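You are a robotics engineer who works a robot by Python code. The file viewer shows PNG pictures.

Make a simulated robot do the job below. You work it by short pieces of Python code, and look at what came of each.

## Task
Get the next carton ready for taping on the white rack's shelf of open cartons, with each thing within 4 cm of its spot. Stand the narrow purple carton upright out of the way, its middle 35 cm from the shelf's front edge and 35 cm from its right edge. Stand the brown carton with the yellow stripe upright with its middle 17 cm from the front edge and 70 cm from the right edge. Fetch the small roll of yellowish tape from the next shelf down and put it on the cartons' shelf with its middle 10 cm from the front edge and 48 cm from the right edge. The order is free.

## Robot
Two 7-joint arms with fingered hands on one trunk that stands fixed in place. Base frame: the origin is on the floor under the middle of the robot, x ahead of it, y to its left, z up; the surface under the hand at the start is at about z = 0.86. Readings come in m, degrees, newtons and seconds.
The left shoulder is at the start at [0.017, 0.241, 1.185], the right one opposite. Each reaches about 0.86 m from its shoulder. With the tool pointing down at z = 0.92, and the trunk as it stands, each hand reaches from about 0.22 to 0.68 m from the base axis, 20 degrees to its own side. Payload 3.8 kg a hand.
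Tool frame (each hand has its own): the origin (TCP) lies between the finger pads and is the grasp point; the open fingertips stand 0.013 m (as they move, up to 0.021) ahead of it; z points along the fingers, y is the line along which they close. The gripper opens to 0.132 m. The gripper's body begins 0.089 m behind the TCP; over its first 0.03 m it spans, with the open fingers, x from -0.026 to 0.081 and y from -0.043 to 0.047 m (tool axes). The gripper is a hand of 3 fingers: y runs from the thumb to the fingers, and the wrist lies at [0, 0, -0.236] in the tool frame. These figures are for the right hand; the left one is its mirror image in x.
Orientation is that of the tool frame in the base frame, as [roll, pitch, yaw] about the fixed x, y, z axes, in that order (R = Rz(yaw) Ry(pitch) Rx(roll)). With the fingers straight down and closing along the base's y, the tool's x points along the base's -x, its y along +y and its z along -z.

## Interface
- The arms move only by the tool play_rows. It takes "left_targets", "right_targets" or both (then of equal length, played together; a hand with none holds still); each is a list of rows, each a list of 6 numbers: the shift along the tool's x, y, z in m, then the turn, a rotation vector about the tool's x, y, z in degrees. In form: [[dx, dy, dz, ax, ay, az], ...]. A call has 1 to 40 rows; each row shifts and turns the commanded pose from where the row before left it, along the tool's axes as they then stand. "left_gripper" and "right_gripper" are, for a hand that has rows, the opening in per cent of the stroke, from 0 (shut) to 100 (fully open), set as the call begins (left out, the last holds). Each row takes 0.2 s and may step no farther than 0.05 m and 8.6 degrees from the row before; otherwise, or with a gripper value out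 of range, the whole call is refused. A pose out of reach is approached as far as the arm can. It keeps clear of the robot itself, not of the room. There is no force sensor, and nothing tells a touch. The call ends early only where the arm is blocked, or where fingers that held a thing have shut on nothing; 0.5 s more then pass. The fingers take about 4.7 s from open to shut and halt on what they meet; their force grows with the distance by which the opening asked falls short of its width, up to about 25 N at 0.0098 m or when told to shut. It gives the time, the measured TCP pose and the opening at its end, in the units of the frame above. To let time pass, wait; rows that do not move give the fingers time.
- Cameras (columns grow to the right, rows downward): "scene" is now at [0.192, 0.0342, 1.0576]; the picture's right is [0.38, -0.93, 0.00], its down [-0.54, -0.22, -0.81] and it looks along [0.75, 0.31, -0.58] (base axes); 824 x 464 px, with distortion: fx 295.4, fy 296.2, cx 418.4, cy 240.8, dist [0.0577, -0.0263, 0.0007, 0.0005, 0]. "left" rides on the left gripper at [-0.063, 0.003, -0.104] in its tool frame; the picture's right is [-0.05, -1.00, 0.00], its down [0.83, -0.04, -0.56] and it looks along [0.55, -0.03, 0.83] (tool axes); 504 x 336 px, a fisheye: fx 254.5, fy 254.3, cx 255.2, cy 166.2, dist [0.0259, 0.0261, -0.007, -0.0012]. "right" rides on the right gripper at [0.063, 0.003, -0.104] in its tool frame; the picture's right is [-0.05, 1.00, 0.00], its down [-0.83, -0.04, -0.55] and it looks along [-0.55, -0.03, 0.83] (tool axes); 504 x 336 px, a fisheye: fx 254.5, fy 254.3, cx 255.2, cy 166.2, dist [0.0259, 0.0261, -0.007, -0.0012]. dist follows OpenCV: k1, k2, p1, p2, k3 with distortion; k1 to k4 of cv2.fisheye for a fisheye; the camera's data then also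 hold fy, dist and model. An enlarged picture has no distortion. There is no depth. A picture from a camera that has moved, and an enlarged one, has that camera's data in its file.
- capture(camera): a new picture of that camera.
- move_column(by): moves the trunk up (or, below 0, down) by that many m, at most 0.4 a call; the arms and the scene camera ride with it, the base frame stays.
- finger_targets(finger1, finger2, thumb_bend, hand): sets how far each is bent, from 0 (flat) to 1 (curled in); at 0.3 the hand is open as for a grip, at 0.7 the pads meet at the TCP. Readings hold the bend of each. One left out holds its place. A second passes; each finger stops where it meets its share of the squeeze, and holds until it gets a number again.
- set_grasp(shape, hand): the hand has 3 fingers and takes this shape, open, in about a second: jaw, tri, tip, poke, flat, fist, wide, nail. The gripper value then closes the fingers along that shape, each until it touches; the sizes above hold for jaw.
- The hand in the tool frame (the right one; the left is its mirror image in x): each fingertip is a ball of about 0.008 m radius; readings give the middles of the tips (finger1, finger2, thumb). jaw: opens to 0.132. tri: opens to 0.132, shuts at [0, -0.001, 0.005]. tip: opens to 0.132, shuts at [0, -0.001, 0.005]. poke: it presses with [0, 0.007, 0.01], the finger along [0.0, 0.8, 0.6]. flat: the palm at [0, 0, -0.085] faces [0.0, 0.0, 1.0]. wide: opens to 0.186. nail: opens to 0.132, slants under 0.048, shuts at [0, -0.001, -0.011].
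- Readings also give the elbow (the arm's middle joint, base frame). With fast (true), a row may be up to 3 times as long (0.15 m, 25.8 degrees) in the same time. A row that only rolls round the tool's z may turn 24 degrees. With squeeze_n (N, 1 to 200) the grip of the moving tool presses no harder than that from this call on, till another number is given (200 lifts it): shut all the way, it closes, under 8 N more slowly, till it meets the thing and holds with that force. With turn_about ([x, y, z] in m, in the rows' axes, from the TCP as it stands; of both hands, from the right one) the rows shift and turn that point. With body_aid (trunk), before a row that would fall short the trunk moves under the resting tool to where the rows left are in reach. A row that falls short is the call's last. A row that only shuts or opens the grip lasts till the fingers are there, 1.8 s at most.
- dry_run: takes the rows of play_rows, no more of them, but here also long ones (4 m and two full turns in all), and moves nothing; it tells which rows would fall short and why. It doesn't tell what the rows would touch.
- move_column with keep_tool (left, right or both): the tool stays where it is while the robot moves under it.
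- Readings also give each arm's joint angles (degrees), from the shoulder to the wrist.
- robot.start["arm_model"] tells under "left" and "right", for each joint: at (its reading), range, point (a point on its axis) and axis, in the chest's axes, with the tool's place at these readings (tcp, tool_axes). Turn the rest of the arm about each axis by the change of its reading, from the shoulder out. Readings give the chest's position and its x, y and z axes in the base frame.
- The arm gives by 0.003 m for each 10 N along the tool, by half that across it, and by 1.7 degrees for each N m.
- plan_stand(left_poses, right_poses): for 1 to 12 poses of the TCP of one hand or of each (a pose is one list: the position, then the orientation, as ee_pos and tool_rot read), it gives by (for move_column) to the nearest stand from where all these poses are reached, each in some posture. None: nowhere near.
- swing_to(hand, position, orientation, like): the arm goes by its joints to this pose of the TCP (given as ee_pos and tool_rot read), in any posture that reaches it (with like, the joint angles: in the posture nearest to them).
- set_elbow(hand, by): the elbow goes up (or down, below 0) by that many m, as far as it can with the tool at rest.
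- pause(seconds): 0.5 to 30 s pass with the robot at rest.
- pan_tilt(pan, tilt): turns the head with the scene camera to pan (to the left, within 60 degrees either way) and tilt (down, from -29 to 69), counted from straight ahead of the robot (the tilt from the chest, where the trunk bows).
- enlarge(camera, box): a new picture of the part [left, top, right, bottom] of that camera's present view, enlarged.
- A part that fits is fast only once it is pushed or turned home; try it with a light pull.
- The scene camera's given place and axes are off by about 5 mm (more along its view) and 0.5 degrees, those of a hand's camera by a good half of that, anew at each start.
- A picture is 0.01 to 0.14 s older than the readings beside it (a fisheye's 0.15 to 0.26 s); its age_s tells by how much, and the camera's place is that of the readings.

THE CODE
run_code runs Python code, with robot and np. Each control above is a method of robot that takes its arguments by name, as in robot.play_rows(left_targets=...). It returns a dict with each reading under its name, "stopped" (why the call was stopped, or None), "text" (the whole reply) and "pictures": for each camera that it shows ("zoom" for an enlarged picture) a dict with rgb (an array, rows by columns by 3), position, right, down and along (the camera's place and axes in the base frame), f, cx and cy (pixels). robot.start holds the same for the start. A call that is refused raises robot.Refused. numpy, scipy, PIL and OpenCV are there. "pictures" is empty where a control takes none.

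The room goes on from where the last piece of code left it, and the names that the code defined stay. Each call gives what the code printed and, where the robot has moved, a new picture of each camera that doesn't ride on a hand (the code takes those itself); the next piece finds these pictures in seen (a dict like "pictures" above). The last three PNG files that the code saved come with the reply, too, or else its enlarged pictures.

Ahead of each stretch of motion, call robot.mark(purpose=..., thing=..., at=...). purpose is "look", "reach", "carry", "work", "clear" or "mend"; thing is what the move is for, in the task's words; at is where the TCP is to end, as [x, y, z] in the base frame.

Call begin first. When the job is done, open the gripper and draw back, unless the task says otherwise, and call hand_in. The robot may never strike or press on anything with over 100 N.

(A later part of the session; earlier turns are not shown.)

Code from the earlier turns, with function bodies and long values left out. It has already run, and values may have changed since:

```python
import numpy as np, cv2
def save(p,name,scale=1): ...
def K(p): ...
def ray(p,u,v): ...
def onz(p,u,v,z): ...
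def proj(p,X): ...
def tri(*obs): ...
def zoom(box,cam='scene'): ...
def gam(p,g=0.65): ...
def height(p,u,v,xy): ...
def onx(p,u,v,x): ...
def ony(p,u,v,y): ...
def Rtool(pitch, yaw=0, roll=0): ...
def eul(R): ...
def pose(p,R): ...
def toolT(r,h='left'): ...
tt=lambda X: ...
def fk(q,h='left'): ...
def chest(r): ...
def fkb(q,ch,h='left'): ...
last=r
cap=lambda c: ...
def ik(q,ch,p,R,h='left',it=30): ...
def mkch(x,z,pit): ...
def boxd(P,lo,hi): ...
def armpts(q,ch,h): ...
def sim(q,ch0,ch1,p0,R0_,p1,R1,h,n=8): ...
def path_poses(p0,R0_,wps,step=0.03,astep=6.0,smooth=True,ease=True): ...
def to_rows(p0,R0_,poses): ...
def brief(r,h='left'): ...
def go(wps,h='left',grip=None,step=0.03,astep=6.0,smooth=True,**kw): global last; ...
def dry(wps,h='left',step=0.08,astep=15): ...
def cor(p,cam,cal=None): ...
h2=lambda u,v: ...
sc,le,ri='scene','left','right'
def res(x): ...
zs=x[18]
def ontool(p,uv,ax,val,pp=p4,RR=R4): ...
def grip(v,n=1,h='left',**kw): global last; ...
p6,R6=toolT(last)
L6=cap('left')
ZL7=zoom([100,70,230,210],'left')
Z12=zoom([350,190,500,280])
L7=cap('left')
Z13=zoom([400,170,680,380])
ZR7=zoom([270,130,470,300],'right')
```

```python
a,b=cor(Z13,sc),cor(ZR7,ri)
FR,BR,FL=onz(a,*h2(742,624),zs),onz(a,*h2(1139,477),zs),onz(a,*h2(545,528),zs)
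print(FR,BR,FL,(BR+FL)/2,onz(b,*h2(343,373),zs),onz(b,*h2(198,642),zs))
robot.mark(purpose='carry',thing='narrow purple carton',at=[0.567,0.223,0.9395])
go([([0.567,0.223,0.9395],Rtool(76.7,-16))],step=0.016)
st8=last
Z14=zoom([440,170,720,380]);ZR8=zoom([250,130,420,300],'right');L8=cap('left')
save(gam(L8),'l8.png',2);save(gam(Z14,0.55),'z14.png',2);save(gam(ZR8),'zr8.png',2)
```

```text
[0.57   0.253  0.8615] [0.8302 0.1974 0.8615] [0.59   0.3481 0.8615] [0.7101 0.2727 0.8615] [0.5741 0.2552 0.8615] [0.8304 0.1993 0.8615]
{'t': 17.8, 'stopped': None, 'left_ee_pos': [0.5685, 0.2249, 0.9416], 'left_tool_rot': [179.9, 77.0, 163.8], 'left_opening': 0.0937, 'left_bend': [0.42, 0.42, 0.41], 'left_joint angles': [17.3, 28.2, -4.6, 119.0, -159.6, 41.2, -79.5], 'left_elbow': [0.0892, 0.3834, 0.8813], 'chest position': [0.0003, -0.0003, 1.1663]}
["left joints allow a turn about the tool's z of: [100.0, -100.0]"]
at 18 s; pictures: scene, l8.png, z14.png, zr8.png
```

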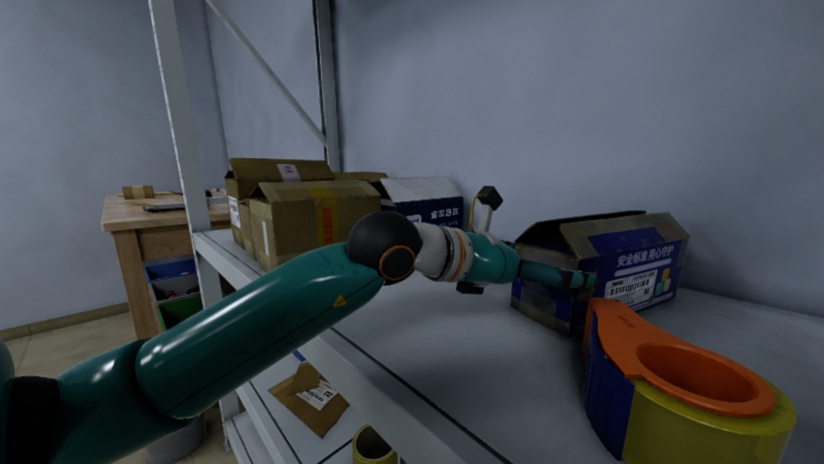

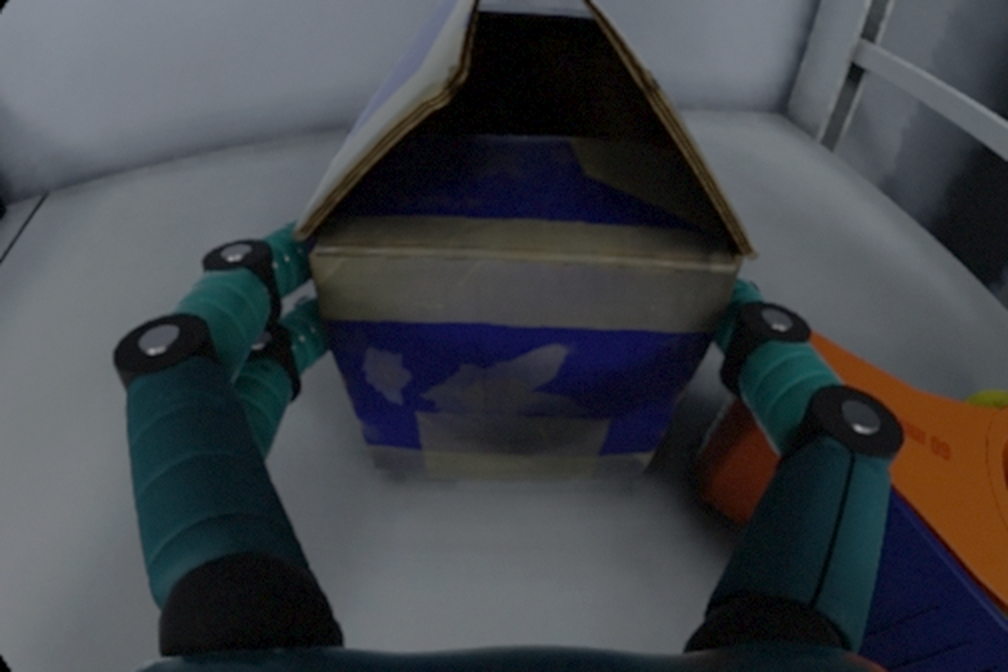

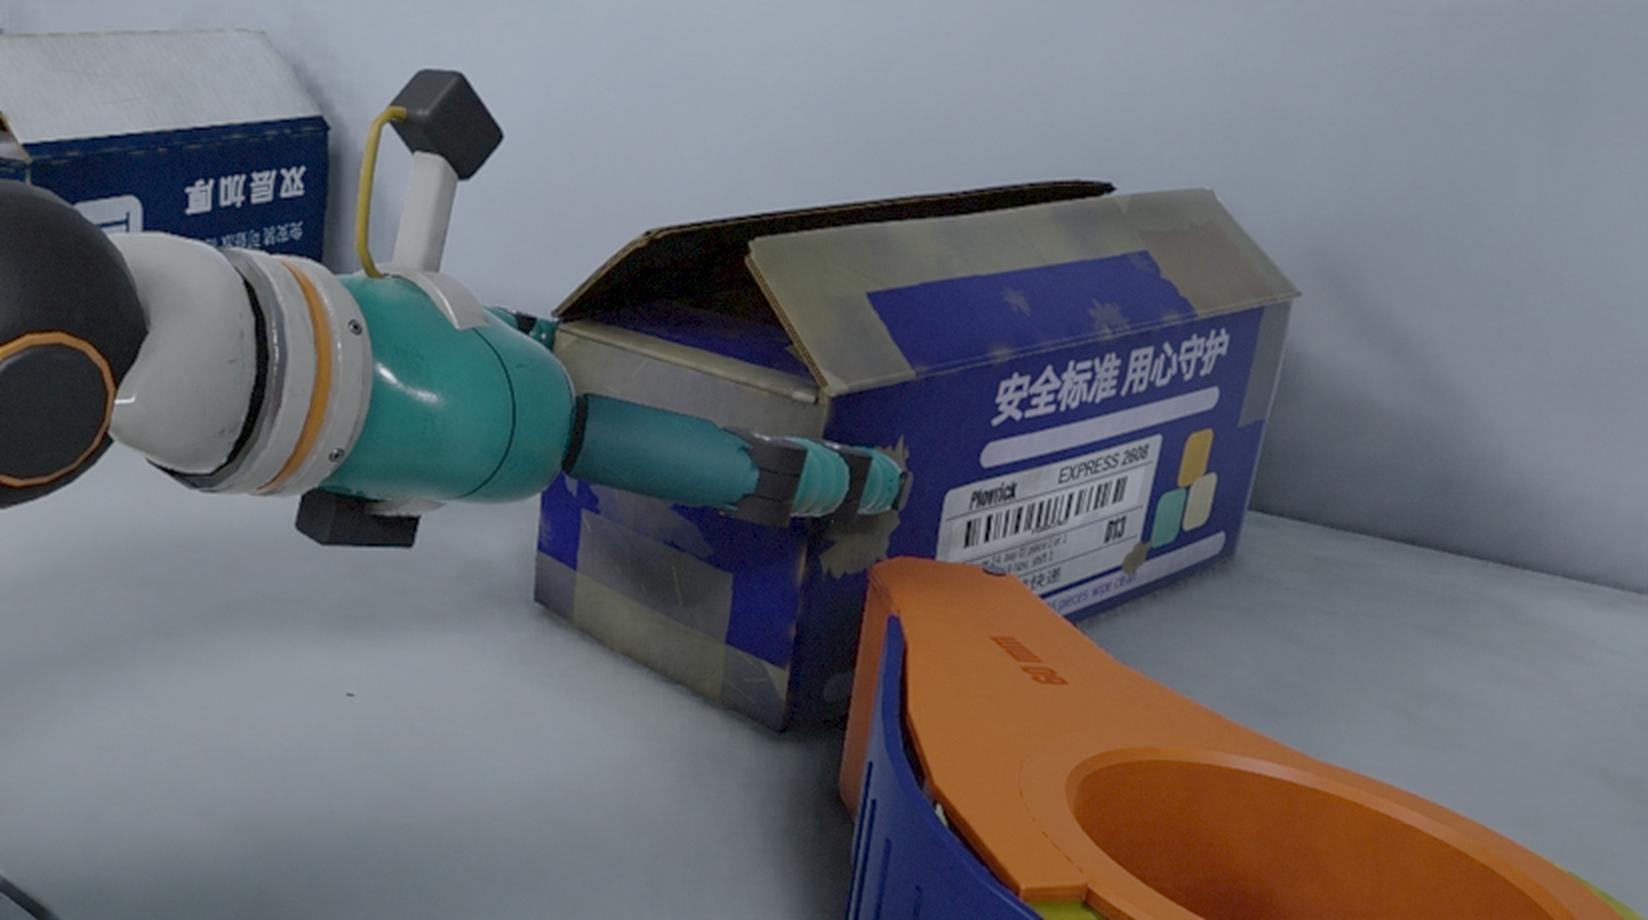

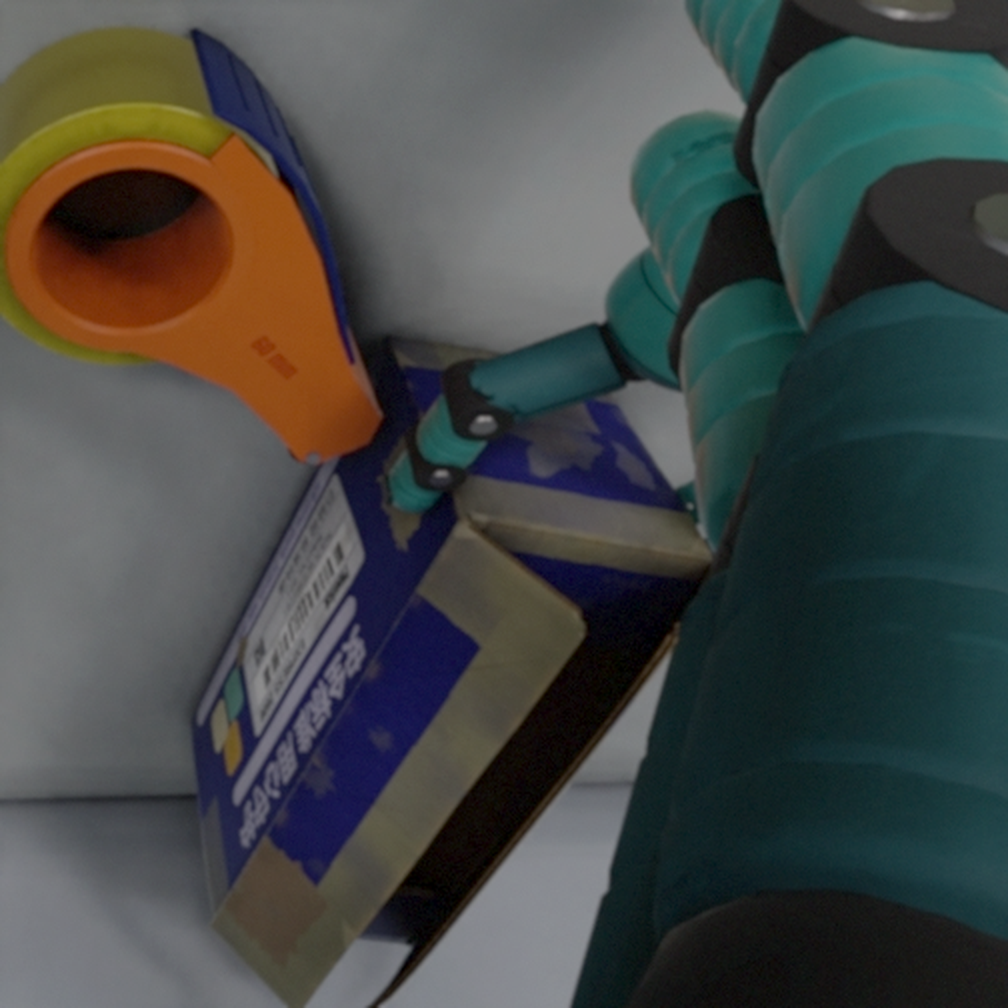

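```python
a,b=cor(Z14,sc),cor(ZR8,ri)
FR,BR,FL=onz(a,*h2(781,732),zs),onz(a,*h2(1235,557),zs),onz(a,*h2(534,600),zs)
C=(BR+FL)/2
print(FR,BR,FL,C,'from edges',C[0]-0.3275,C[1]+0.165,onz(b,*h2(388,337),zs),onz(b,*h2(193,715),zs))
def simpath(wps,q=None,start=None,step=0.03,astep=6,show=3):
    p0,R0_=start or toolT(last);q=np.array(last['left_joint angles'] if q is None else q);ch=chest(last);out=[]
    ps=path_poses(p0,R0_,[(np.array(a,float),b) for a,b in wps],step,astep)
    for i,(p,R) in enumerate(ps):
        q,e=ik(q,ch,p,R);pts=fkb(q,ch)[2];out.append(q)
        if show and (i%show==0 or i==len(ps)-1): print(i,p.round(3),q.round(0),round(e,3),'elb',pts[3].round(2),'wr',pts[5].round(2))
    return out
W=[([0.535,0.236,0.958],Rtool(74,-15)),([0.50,0.36,1.04],Rtool(55,-8)),([0.47,0.56,1.10],Rtool(28,-2)),([0.46,0.686,1.085],Rtool(15,-1.3))]
print(dry(W,step=0.03,astep=6));qs=simpath(W)
```

```text
[0.5535 0.1779 0.8615] [0.8099 0.1016 0.8615] [0.5801 0.2716 0.8615] [0.695  0.1866 0.8615] from edges 0.36749662472250477 0.3515928434429 [0.5553 0.1786 0.8615] [0.812  0.1048 0.8615]
every row is in reach
left fingertips at the last pose, as now bent (base frame): [[0.474, 0.739, 1.083], [0.451, 0.74, 1.077], [0.46, 0.627, 1.081]]
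0 [0.553 0.228 0.948] [  16.   29.   -3.  123. -160.   45.  -78.] 0.0 elb [0.08 0.39 0.88] wr [0.33 0.29 1.01]
3 [0.515 0.279 0.994] [  17.   38.    6.  134. -149.   68.  -72.] 0.0 elb [0.09 0.44 0.91] wr [0.3  0.32 1.09]
6 [0.5   0.362 1.041] [  22.   52.   19.  130. -130.   84.  -71.] 0.0 elb [0.11 0.49 0.98] wr [0.31 0.39 1.18]
9 [0.485 0.444 1.075] [  26.   63.   27.  117. -115.   95.  -76.] 0.0 elb [0.12 0.53 1.04] wr [0.32 0.46 1.25]
12 [0.473 0.531 1.098] [  31.   73.   26.   97. -108.  103.  -85.] 0.0 elb [0.13 0.54 1.1 ] wr [0.35 0.54 1.3 ]
15 [0.465 0.619 1.097] [  41.   81.   15.   73. -107.  106. -101.] 0.0 elb [0.14 0.55 1.15] wr [0.38 0.62 1.32]
18 [0.46  0.686 1.085] [  60.   82.   -2.   47. -115.  106. -118.] 0.0 elb [0.18 0.53 1.18] wr [0.4  0.69 1.31]
at 18 s; pictures: scene
```

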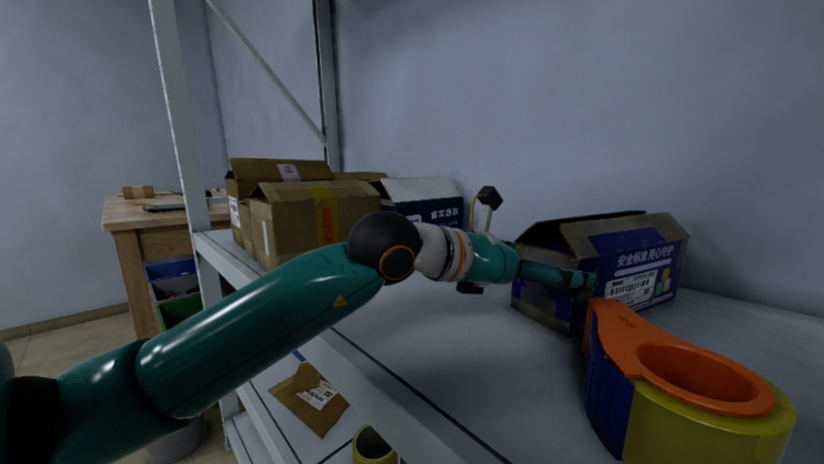

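```python
robot.mark(purpose='clear',thing='narrow purple carton',at=[0.5685,0.225,0.9405])
p,R=toolT(last)
go([(p+[0,0,-0.001],R)],grip=86)
robot.mark(purpose='reach',thing='brown carton with the yellow stripe',at=[0.463,0.686,1.075])
W[-1]=([0.463,0.686,1.075],Rtool(15,-1.3))
go(W,grip=100,step=0.033)
st9=last
L9=cap('left');ZL9=zoom([110,30,400,300],'left');Z15=zoom([215,110,405,295])
save(gam(L9),'l9.png',2);save(gam(ZL9),'zl9.png',2);save(gam(Z15,0.55),'z15.png',2)
```

```text
{'t': 18.4, 'stopped': None, 'left_ee_pos': [0.5681, 0.2242, 0.9402], 'left_tool_rot': [180.0, 77.0, 163.8], 'left_opening': 0.0975, 'left_bend': [0.4, 0.4, 0.4], 'left_joint angles': [17.2, 28.2, -4.6, 118.9, -159.6, 41.0, -79.5], 'left_elbow': [0.0867, 0.3872, 0.8783], 'chest position': [0.0005, -0.0002, 1.1662]}
["left joints allow a turn about the tool's z of: [100.0, -100.0]"]
{'t': 22.6, 'stopped': None, 'left_ee_pos': [0.4624, 0.6848, 1.075], 'left_tool_rot': [179.9, 14.9, 178.8], 'left_opening': 0.1322, 'left_bend': [0.3, 0.3, 0.3], 'left_joint angles': [59.2, 83.9, -7.8, 47.5, -108.6, 102.6, -116.8], 'left_elbow': [0.1719, 0.5343, 1.1853], 'chest position': [-0.0001, -0.0001, 1.1662]}
["left joints allow a turn about the tool's z of: [50.0, -300.0]"]
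at 23 s; pictures: scene, l9.png, zl9.png, z15.png
```

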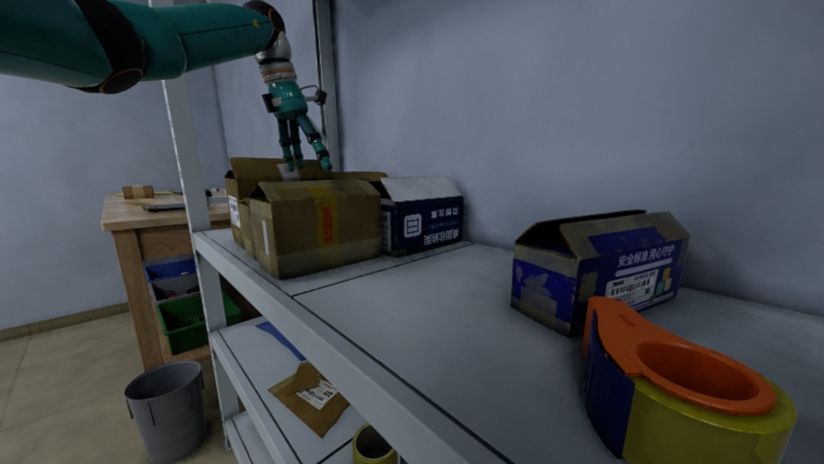

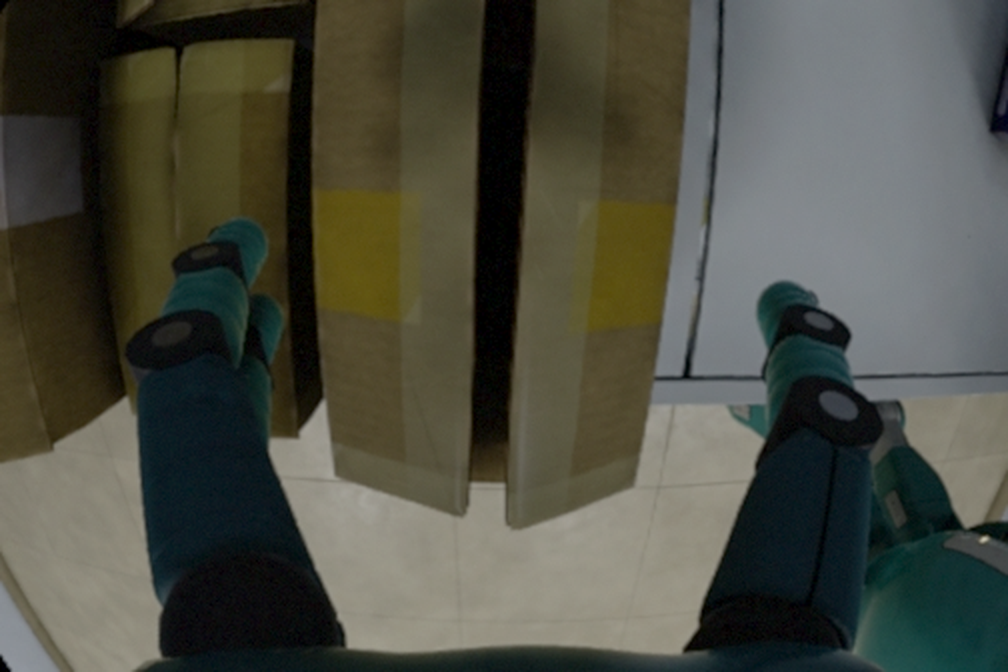

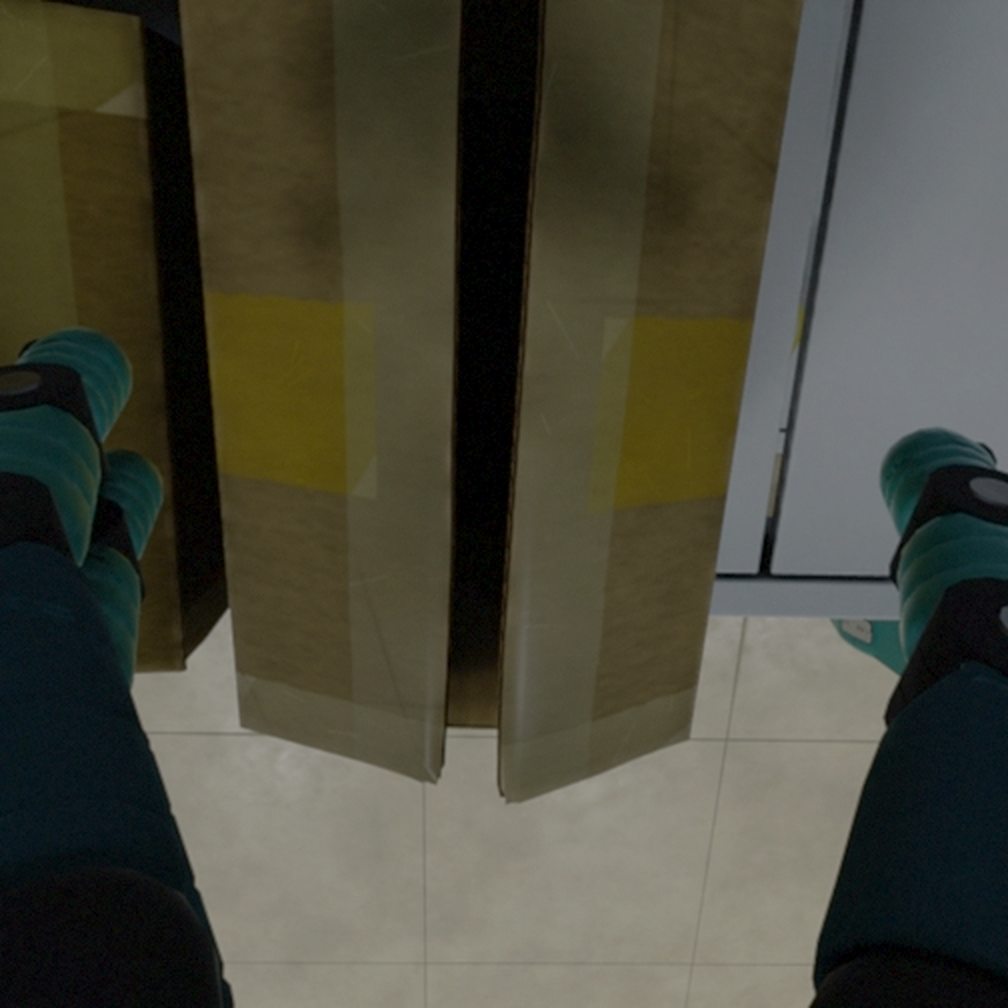

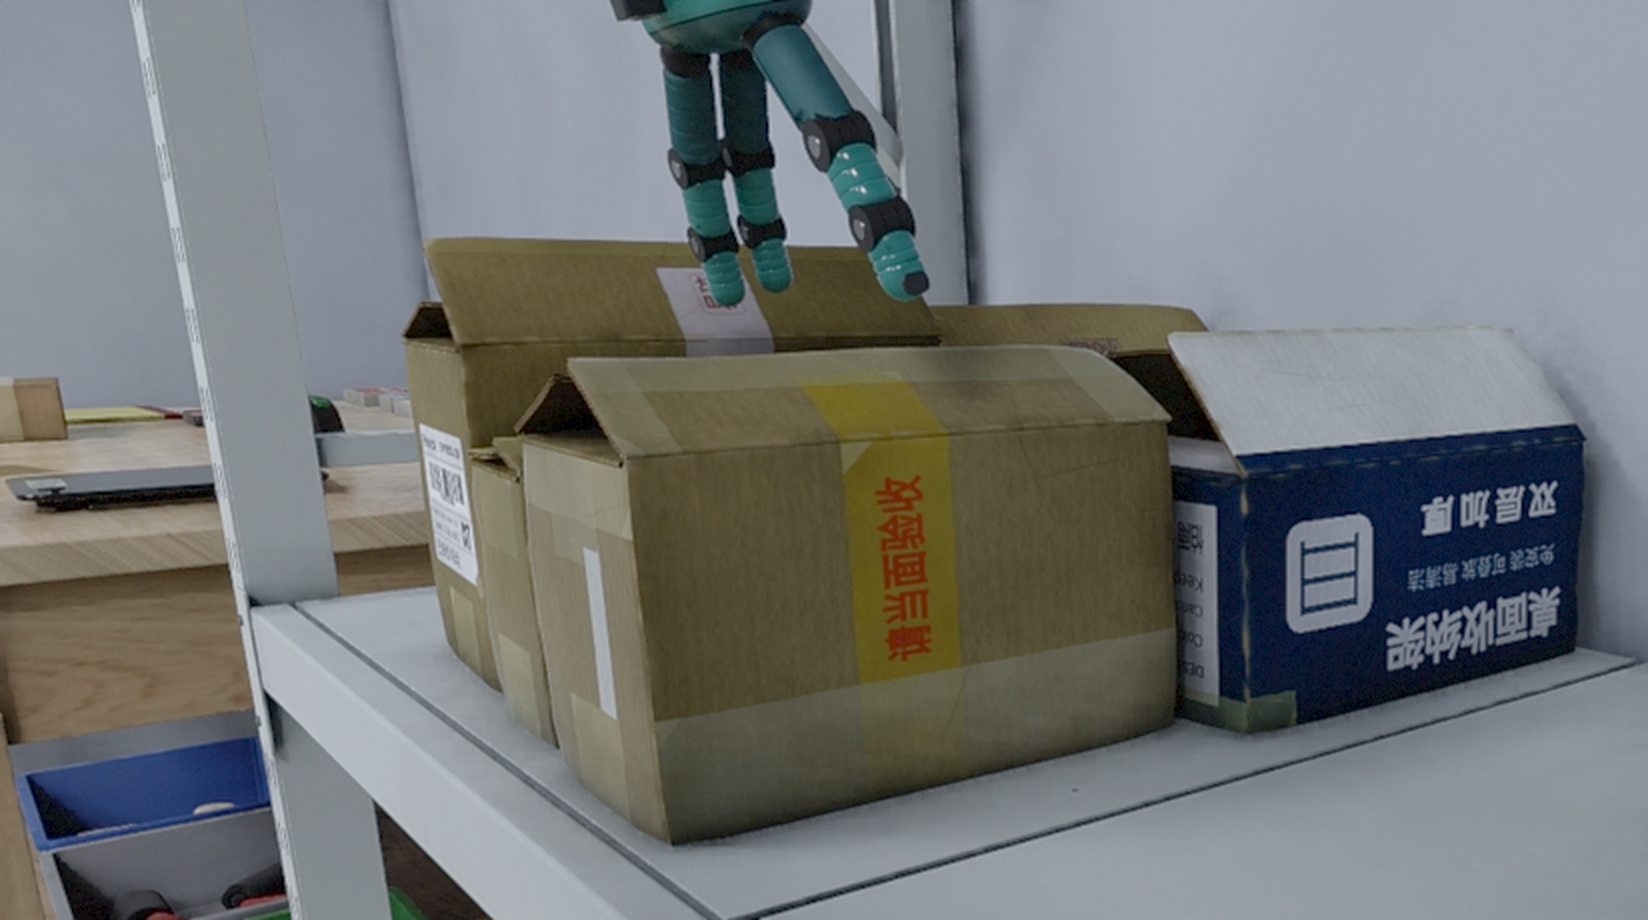

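```python
a,b=cor(ZL9,le),cor(Z15,sc)
for n,u,v in [('FRt',(691,739),(625,458)),('FLt',(240,726),(516,430)),('stripe front',(724,497),(838,441)),('stripe back',(753,319),(947,434)),('flap',(508,802),(569,359)),('seam',(765,577),(735,922)),('next FRt',(186,670),(520,472))]:
    print(n,tri((a,*h2(*u)),(b,*h2(*v))))
for z in (1.006,1.01):
    print(z,'L',[onz(a,*h2(*u),z)[:2] for u in [(240,726),(219,476),(205,293),(179,5)]],'R',[onz(a,*h2(*u),z)[:2] for u in [(691,739),(724,497),(753,319),(803,5)]])
print('next',[onz(a,*h2(*u),0.988)[:2] for u in [(186,670),(165,380),(141,17)]])
print('white FR',onz(b,*h2(1250,733),zs),'white BR',onz(b,*h2(1576,650),zs),'brown',onz(b,*h2(671,846),zs),onz(b,*h2(1175,724),zs),onz(b,*h2(566,775),zs))
Z16=zoom([440,170,720,380]);save(gam(Z16,0.55),'z16.png',2)
```

```text
FRt (array([0.3598, 0.6256, 1.0091]), [0.0003, 0.0003])
FLt (array([0.3629, 0.7627, 1.0095]), [0.0007, 0.0007])
stripe front (array([0.4386, 0.6252, 1.0099]), [0.0007, 0.0007])
stripe back (array([0.4853, 0.6238, 1.0097]), [0.0004, 0.0004])
flap (array([0.3629, 0.6827, 1.0414]), [0.0001, 0.0001])
seam (array([0.3507, 0.5471, 0.8601]), [0.002, 0.002])
next FRt (array([0.369 , 0.7865, 0.9891]), [0.0005, 0.0005])
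1.006 L [array([0.3596, 0.7645]), array([0.4396, 0.7629]), array([0.4874, 0.7616]), array([0.5491, 0.7609])] R [array([0.3572, 0.6246]), array([0.4368, 0.6242]), array([0.4847, 0.6227]), array([0.5535, 0.6209])]
1.01 L [array([0.3625, 0.7629]), array([0.4408, 0.7613]), array([0.4876, 0.7601]), array([0.548 , 0.7593])] R [array([0.3601, 0.6259]), array([0.438 , 0.6255]), array([0.485 , 0.6241]), array([0.5522, 0.6223])]
next [array([0.3679, 0.7872]), array([0.4624, 0.7824]), array([0.5513, 0.7772])]
white FR [0.617  0.5886 0.8615] white BR [0.8663 0.5841 0.8615] brown [0.3619 0.6278 0.8615] [0.6003 0.6252 0.8615] [0.3611 0.7452 0.8615]
at 23 s; pictures: z16.png
```

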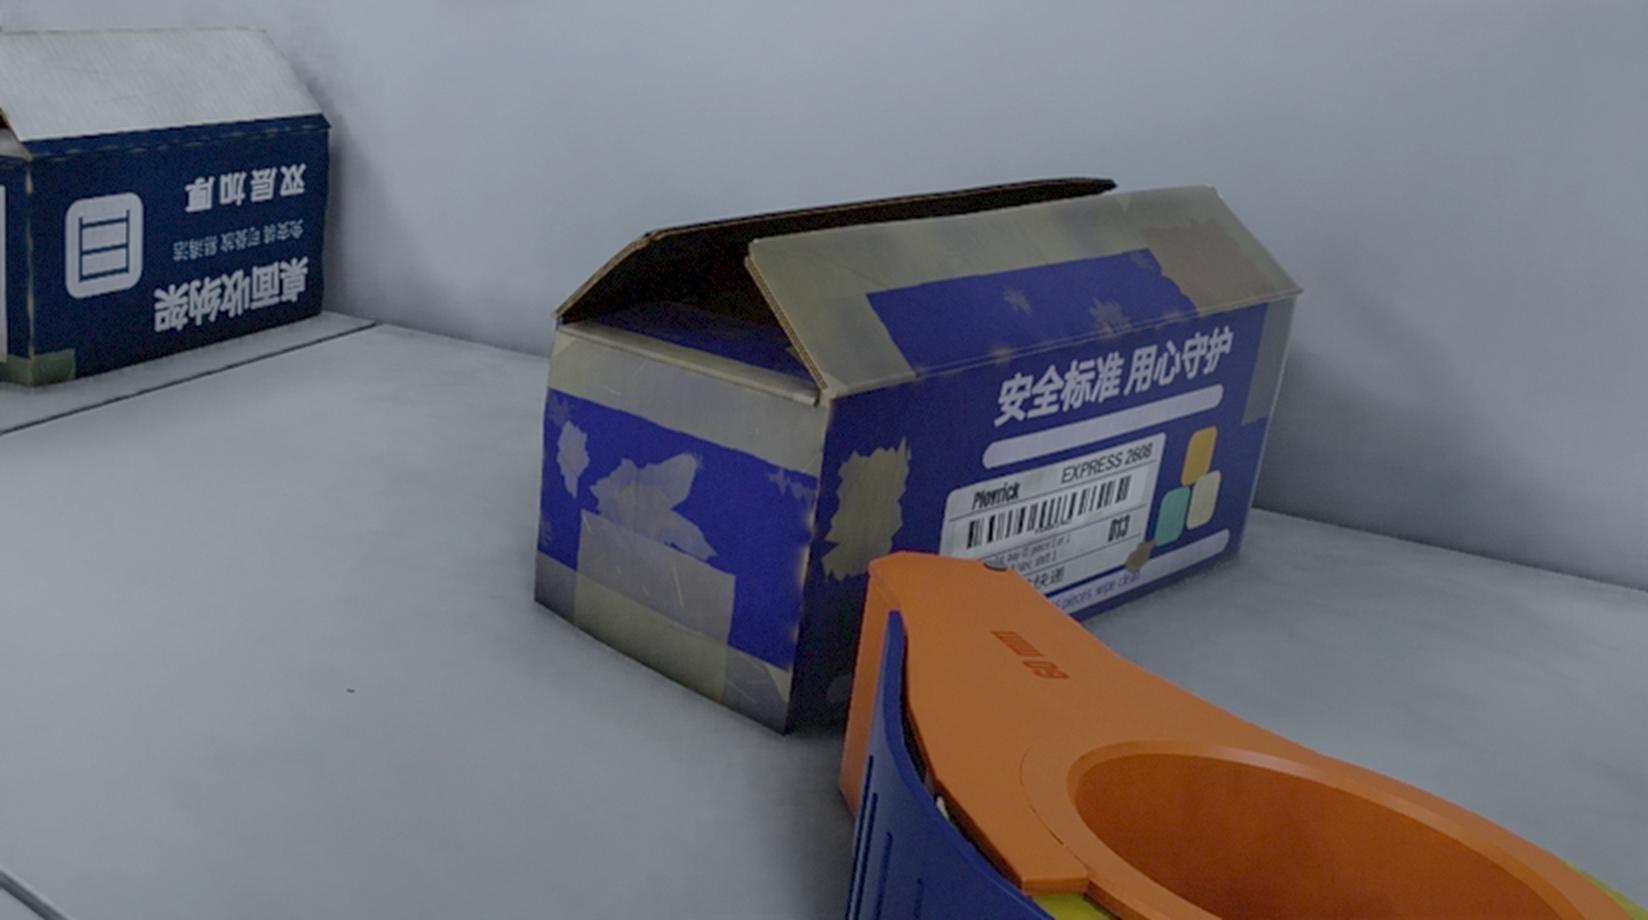

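```python
robot.mark(purpose='reach',thing='brown carton with the yellow stripe',at=[0.479,0.691,0.996])
last=robot.set_grasp(shape='wide',hand='left');brief(last);print(last['left_fingertips'])
go([([0.476,0.6915,1.026],Rtool(12,-1.2))],grip=81,step=0.009)
p,R=toolT(last)
for t in last['left_fingertips']: print(t,p+R@np.array(t))
L10=cap('left');ZL10=zoom([70,60,440,280],'left');Z17=zoom([255,120,385,230])
save(gam(L10),'l10.png',2);save(gam(ZL10),'zl10.png',2);save(gam(Z17,0.55),'z17.png',2)
print(dry([([0.479,0.691,0.996],Rtool(10,-1.2)),([0.477,0.686,1.02],Rtool(10,-1.2)),([0.485,0.53,1.02],Rtool(10,-4)),([0.50,0.517,0.996],Rtool(10,-4))],step=0.02))
```

```text
{'t': 23.5, 'stopped': None, 'left_ee_pos': [0.4621, 0.6848, 1.0751], 'left_tool_rot': [179.9, 15.0, 178.8], 'left_opening': 0.1852, 'left_bend': [0.03, 0.01, 0.0], 'left_joint angles': [58.9, 84.0, -7.6, 47.8, -108.5, 102.6, -116.6], 'left_elbow': [0.1725, 0.5357, 1.1876], 'chest position': [-0.0001, -0.0001, 1.1662]}
[]
[[-0.0117, 0.1012, -0.0121], [0.0119, 0.1019, -0.0123], [-0.0002, -0.1007, -0.015]]
{'t': 25.3, 'stopped': None, 'left_ee_pos': [0.4751, 0.6906, 1.0265], 'left_tool_rot': [-179.7, 11.7, 178.8], 'left_opening': 0.1509, 'left_bend': [0.22, 0.22, 0.17], 'left_joint angles': [63.0, 79.2, -13.2, 39.3, -112.2, 99.2, -121.0], 'left_elbow': [0.1995, 0.5213, 1.1745], 'chest position': [0.0, -0.0001, 1.1662]}
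["left joints allow a turn about the tool's z of: [50.0, -300.0]"]
[-0.0113, 0.083, -0.0007] [0.4878 0.7734 1.0291]
[0.0112, 0.0824, -0.0013] [0.4657 0.7732 1.0251]
[0.0, -0.0848, -0.0012] [0.473  0.6058 1.0281]
every row is in reach
left fingertips at the last pose, as now bent (base frame): [[0.519, 0.6, 0.999], [0.495, 0.602, 0.994], [0.495, 0.433, 0.996]]
at 25 s; pictures: scene, l10.png, zl10.png, z17.png
```

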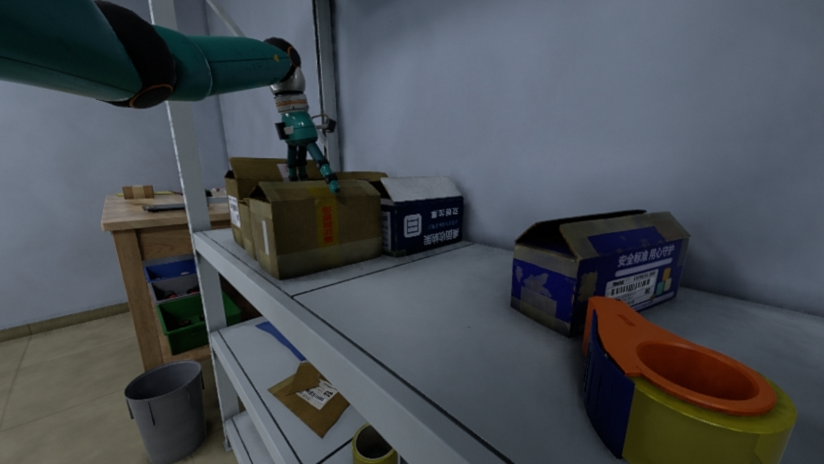

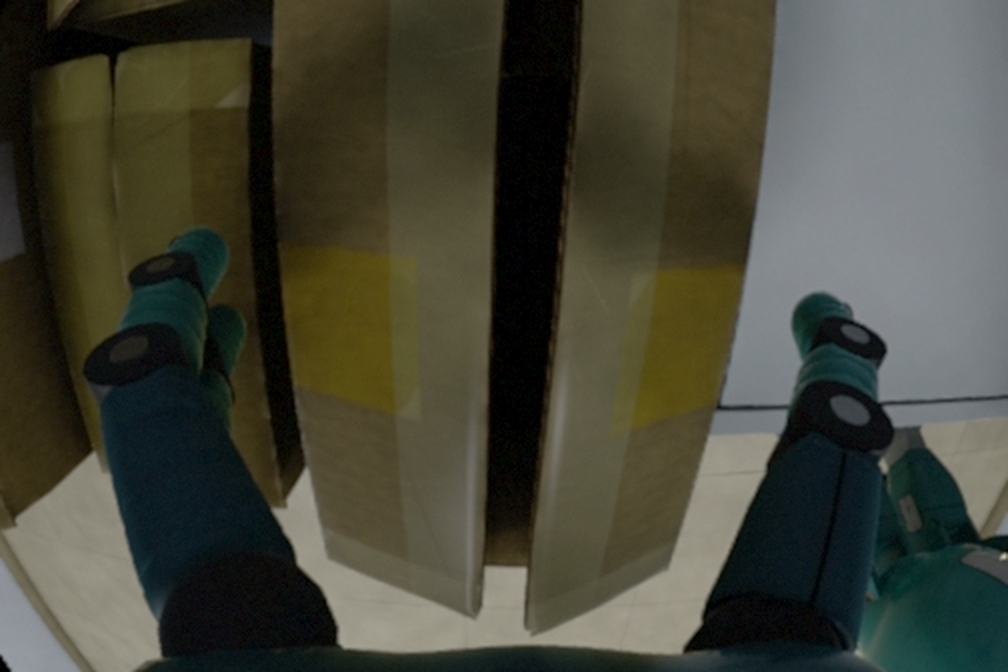

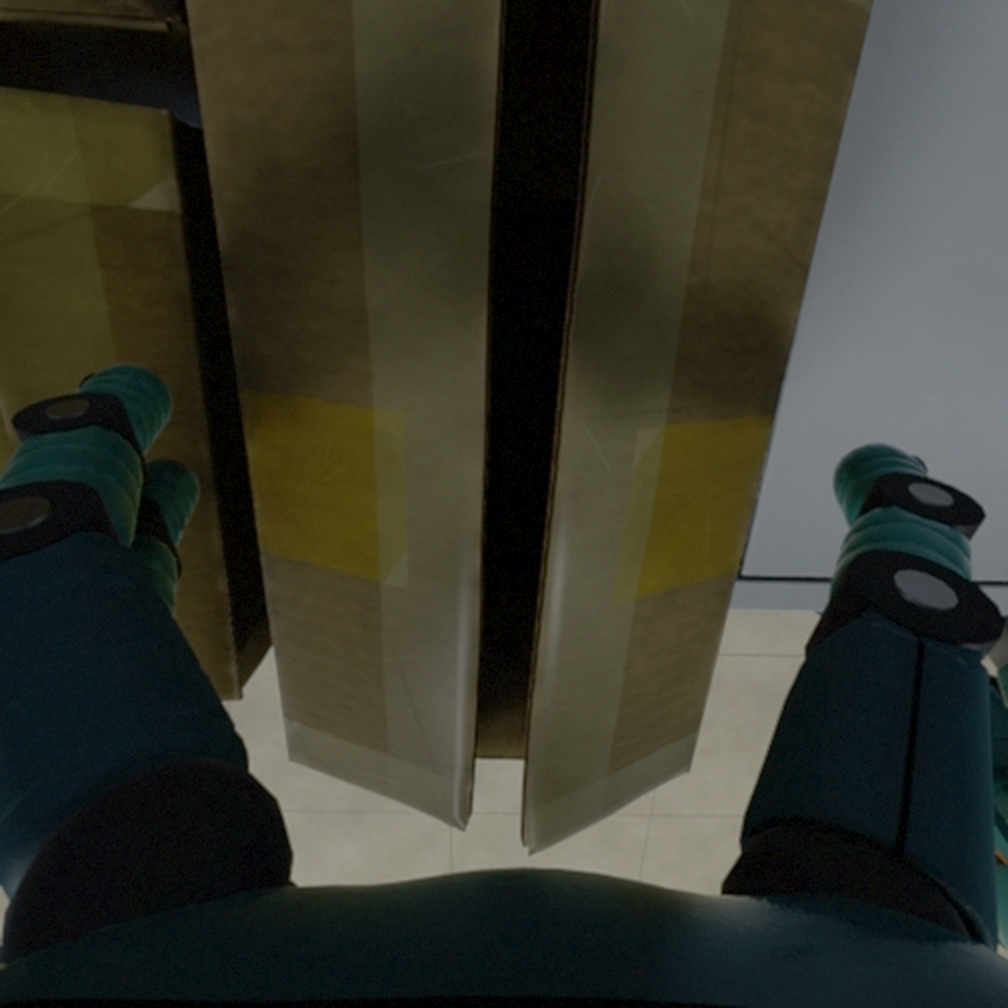

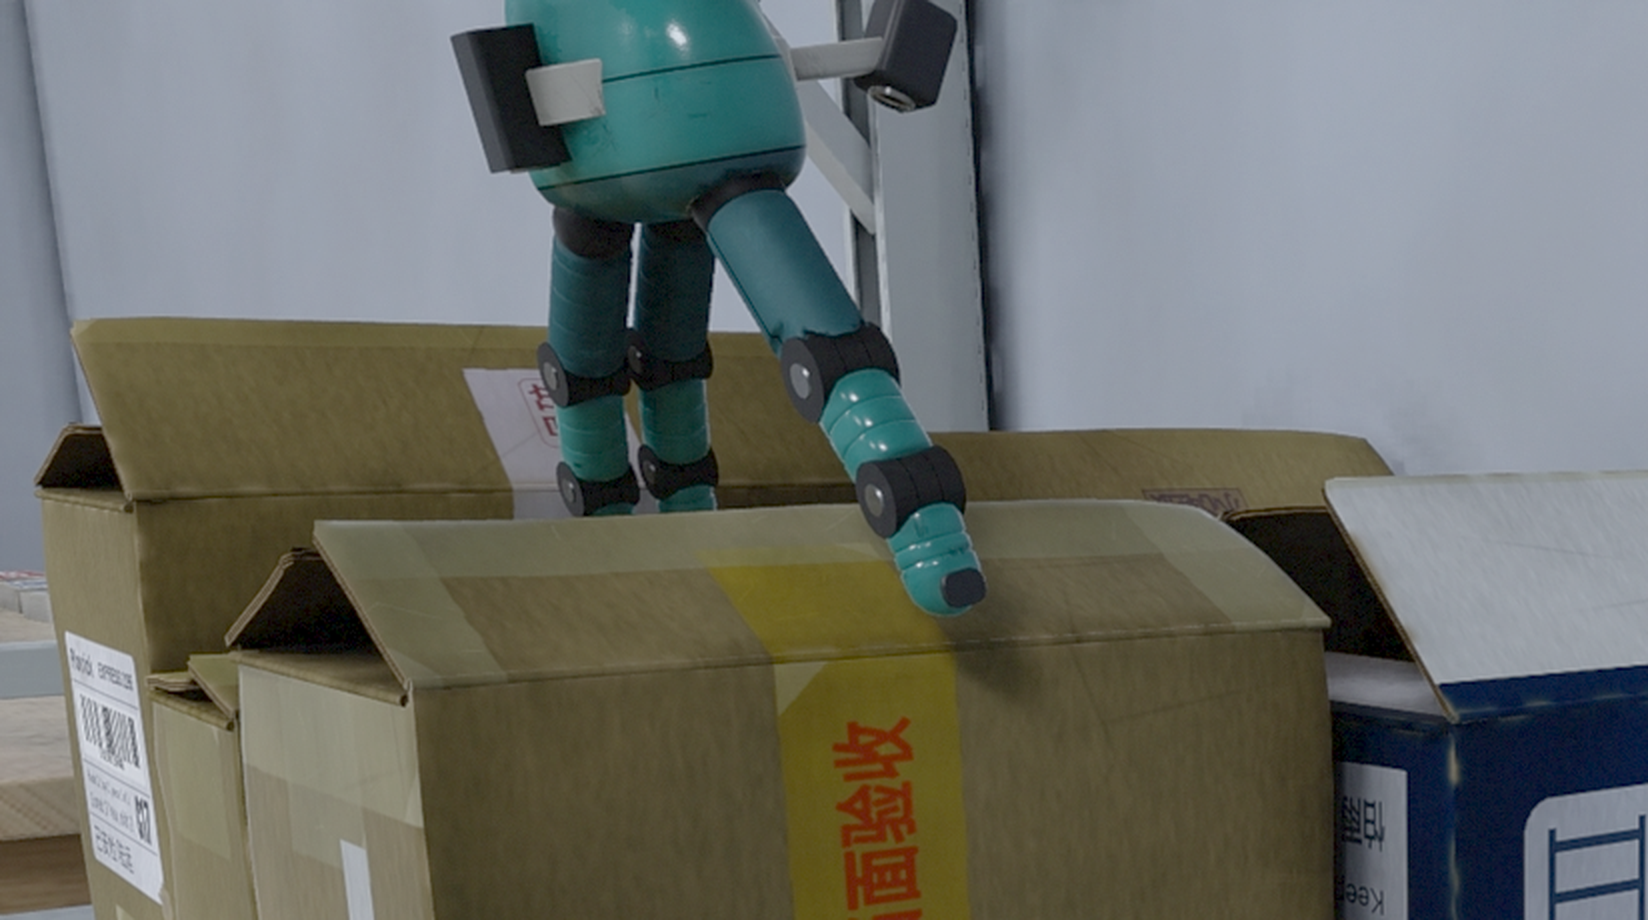

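```python
a=cor(ZL10,le)
print('L',[onz(a,*h2(*u),1.0095)[:2] for u in [(289,759),(260,553),(239,392)]],'R',[onz(a,*h2(*u),1.0095)[:2] for u in [(690,771),(737,574),(773,417)]])
print(tri((a,*h2(239,392)),(cor(ZL9,le),*h2(205,293))),tri((a,*h2(773,417)),(cor(ZL9,le),*h2(753,319))))
robot.mark(purpose='reach',thing='brown carton with the yellow stripe',at=[0.480,0.692,0.998])
go([([0.480,0.692,0.998],Rtool(10,-1.2))],grip=78,step=0.008)
p,R=toolT(last)
for t in last['left_fingertips']: print(t,p+R@np.array(t))
grip(0,squeeze_n=20)
p,R=toolT(last);st11=last
for t in last['left_fingertips']: print(t,p+R@np.array(t))
L11=cap('left');ZL11=zoom([70,60,440,280],'left');Z18=zoom([235,140,405,290])
save(gam(ZL11),'zl11.png',2);save(gam(Z18,0.55),'z18.png',2)
```

```text
L [array([0.3626, 0.7626]), array([0.4409, 0.7613]), array([0.4864, 0.7602])] R [array([0.3587, 0.626 ]), array([0.4368, 0.6246]), array([0.4835, 0.6241])]
(array([0.4877, 0.758 , 1.0147]), [0.0003, 0.0003]) (array([0.4848, 0.6257, 1.0133]), [0.0006, 0.0006])
{'t': 26.5, 'stopped': None, 'left_ee_pos': [0.482, 0.6924, 0.9975], 'left_tool_rot': [179.7, 10.4, 178.8], 'left_opening': 0.1458, 'left_bend': [0.24, 0.24, 0.2], 'left_joint angles': [62.7, 77.0, -14.9, 36.8, -113.2, 96.5, -121.9], 'left_elbow': [0.2075, 0.5148, 1.1641], 'chest position': [-0.0001, -0.0003, 1.1662]}
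["left joints allow a turn about the tool's z of: [50.0, -300.0]"]
[-0.0119, 0.0806, 0.0013] [0.4955 0.7727 0.9988]
[0.0109, 0.0806, 0.0007] [0.473  0.7732 0.9953]
[0.0002, -0.0807, 0.0016] [0.4805 0.6117 0.9955]
{'t': 27.6, 'stopped': None, 'left_ee_pos': [0.483, 0.6934, 0.9996], 'left_tool_rot': [179.5, 10.2, 178.8], 'left_opening': 0.137, 'left_bend': [0.27, 0.27, 0.26], 'left_joint angles': [63.4, 76.9, -15.4, 36.4, -113.6, 96.7, -122.0], 'left_elbow': [0.2079, 0.5191, 1.1654], 'chest position': [-0.0004, -0.0004, 1.1662]}
["left joints allow a turn about the tool's z of: [50.0, -300.0]"]
[-0.0121, 0.0768, 0.0037] [0.4971 0.77   0.9988]
[0.0125, 0.0775, 0.0026] [0.4727 0.7712 0.9955]
[-0.0005, -0.0781, 0.0028] [0.4825 0.6153 0.9963]
at 28 s; pictures: scene, zl11.png, z18.png
```

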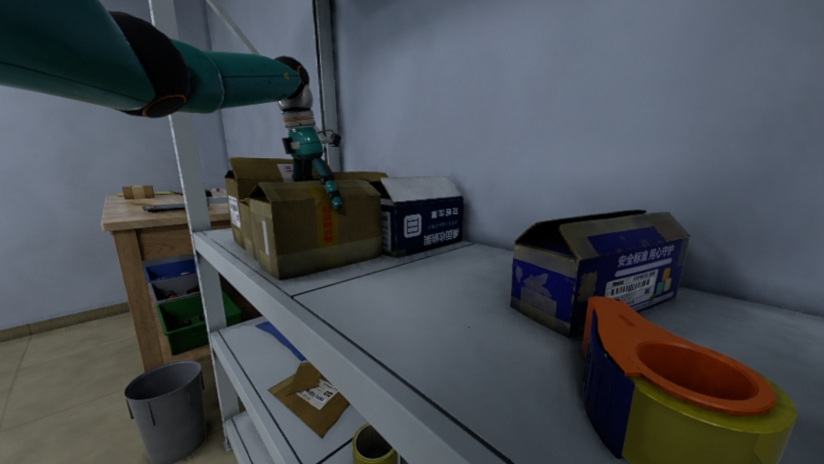

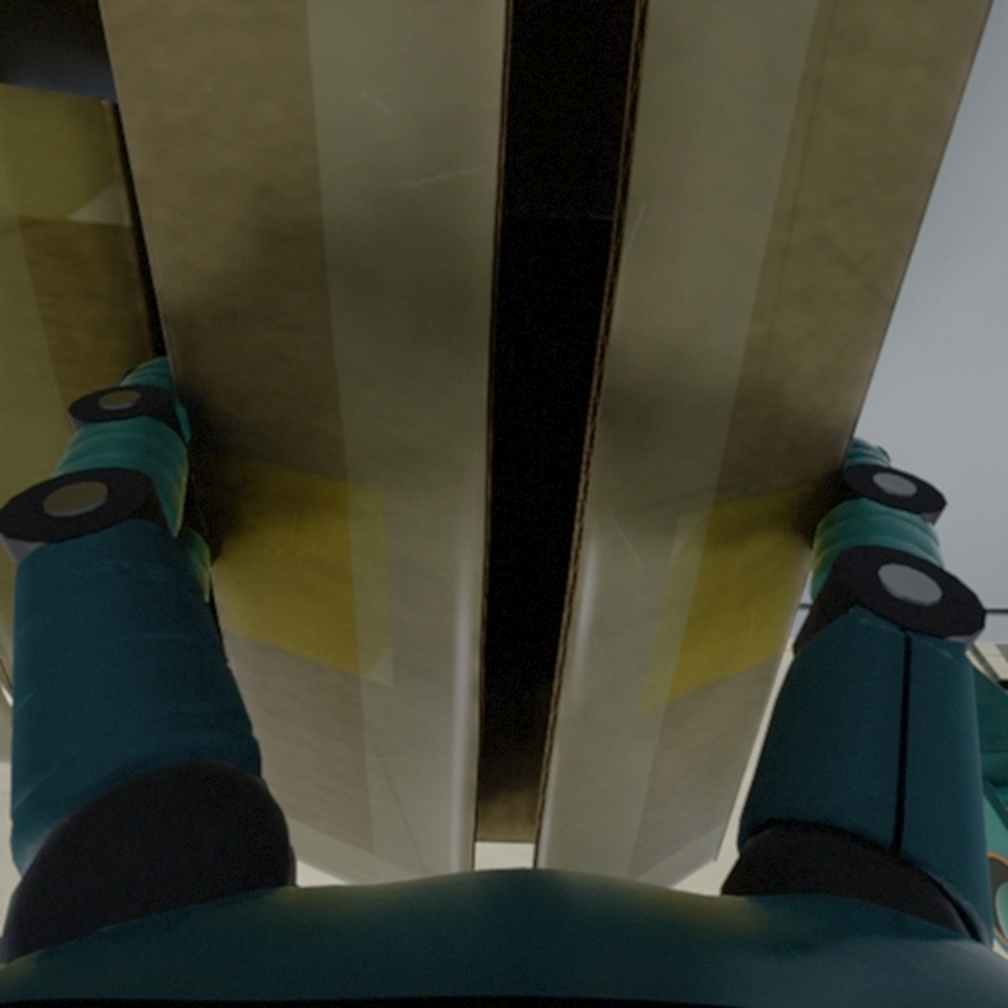

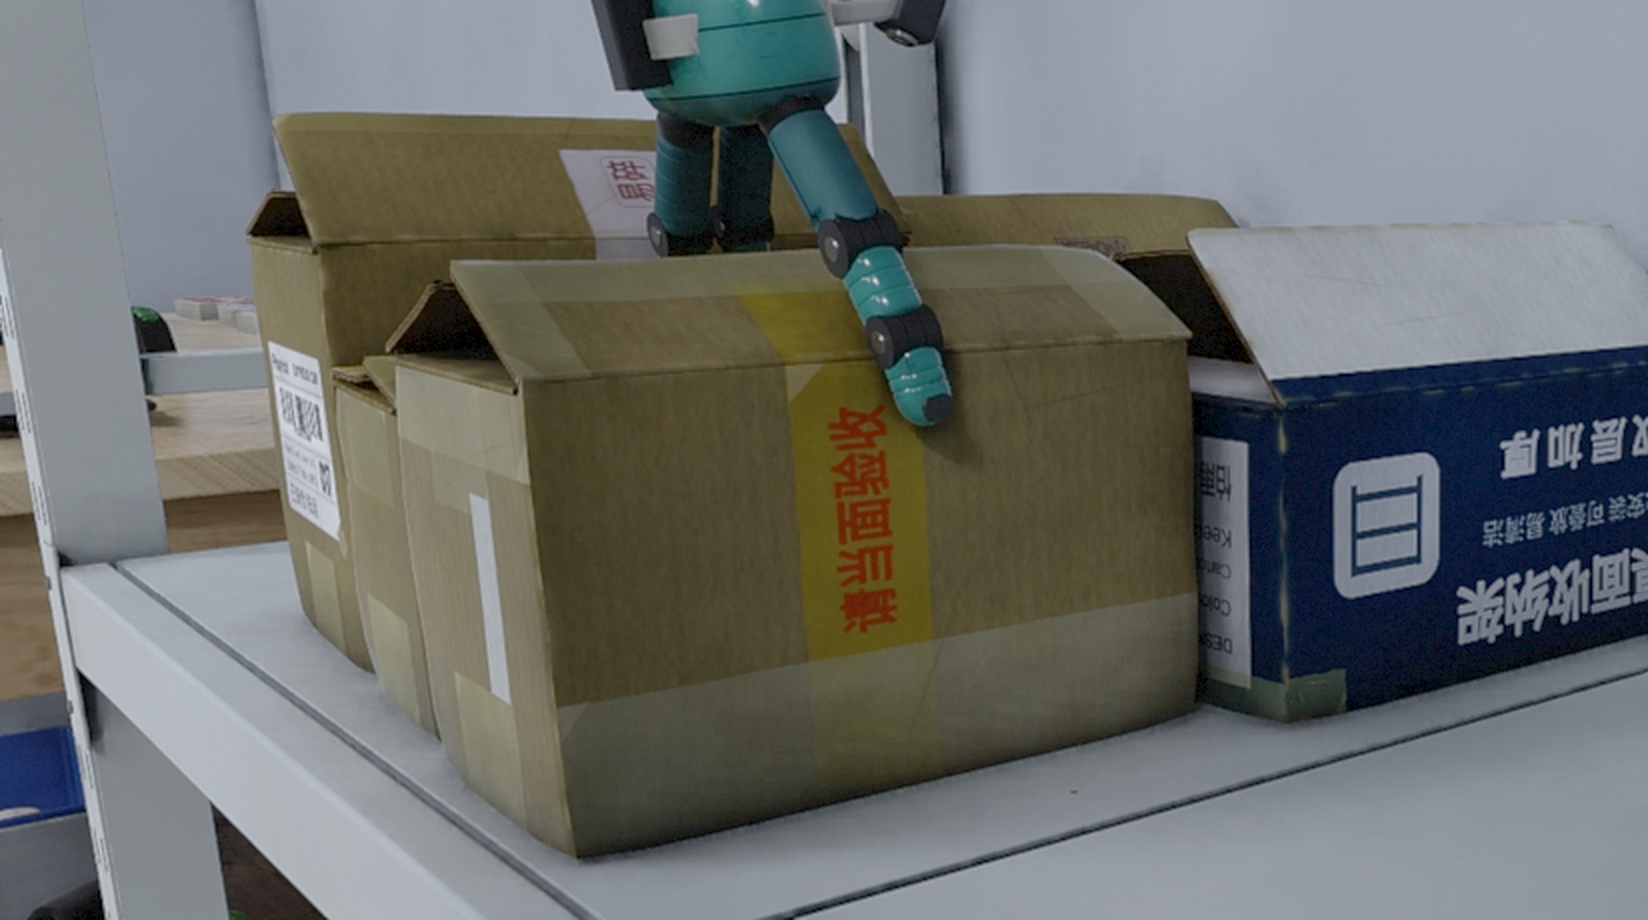

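```python
robot.mark(purpose='carry',thing='brown carton with the yellow stripe',at=[0.497,0.525,0.999])
p,R=toolT(last)
go([(p+[-0.004,-0.006,0.016],R)],step=0.006)
st12=last
ZL12=zoom([70,60,440,280],'left');Z19=zoom([235,140,405,290])
save(gam(ZL12),'zl12.png',2);save(gam(Z19,0.55),'z19.png',2)
```

```text
{'t': 29.1, 'stopped': None, 'left_ee_pos': [0.4778, 0.6872, 1.014], 'left_tool_rot': [179.7, 10.1, 178.9], 'left_opening': 0.1295, 'left_bend': [0.3, 0.3, 0.31], 'left_joint angles': [61.8, 78.6, -14.3, 40.6, -111.9, 98.8, -119.6], 'left_elbow': [0.198, 0.5218, 1.1661], 'chest position': [0.0, 0.0, 1.1662]}
["left joints allow a turn about the tool's z of: [50.0, -300.0]"]
at 29 s; pictures: scene, zl12.png, z19.png
```

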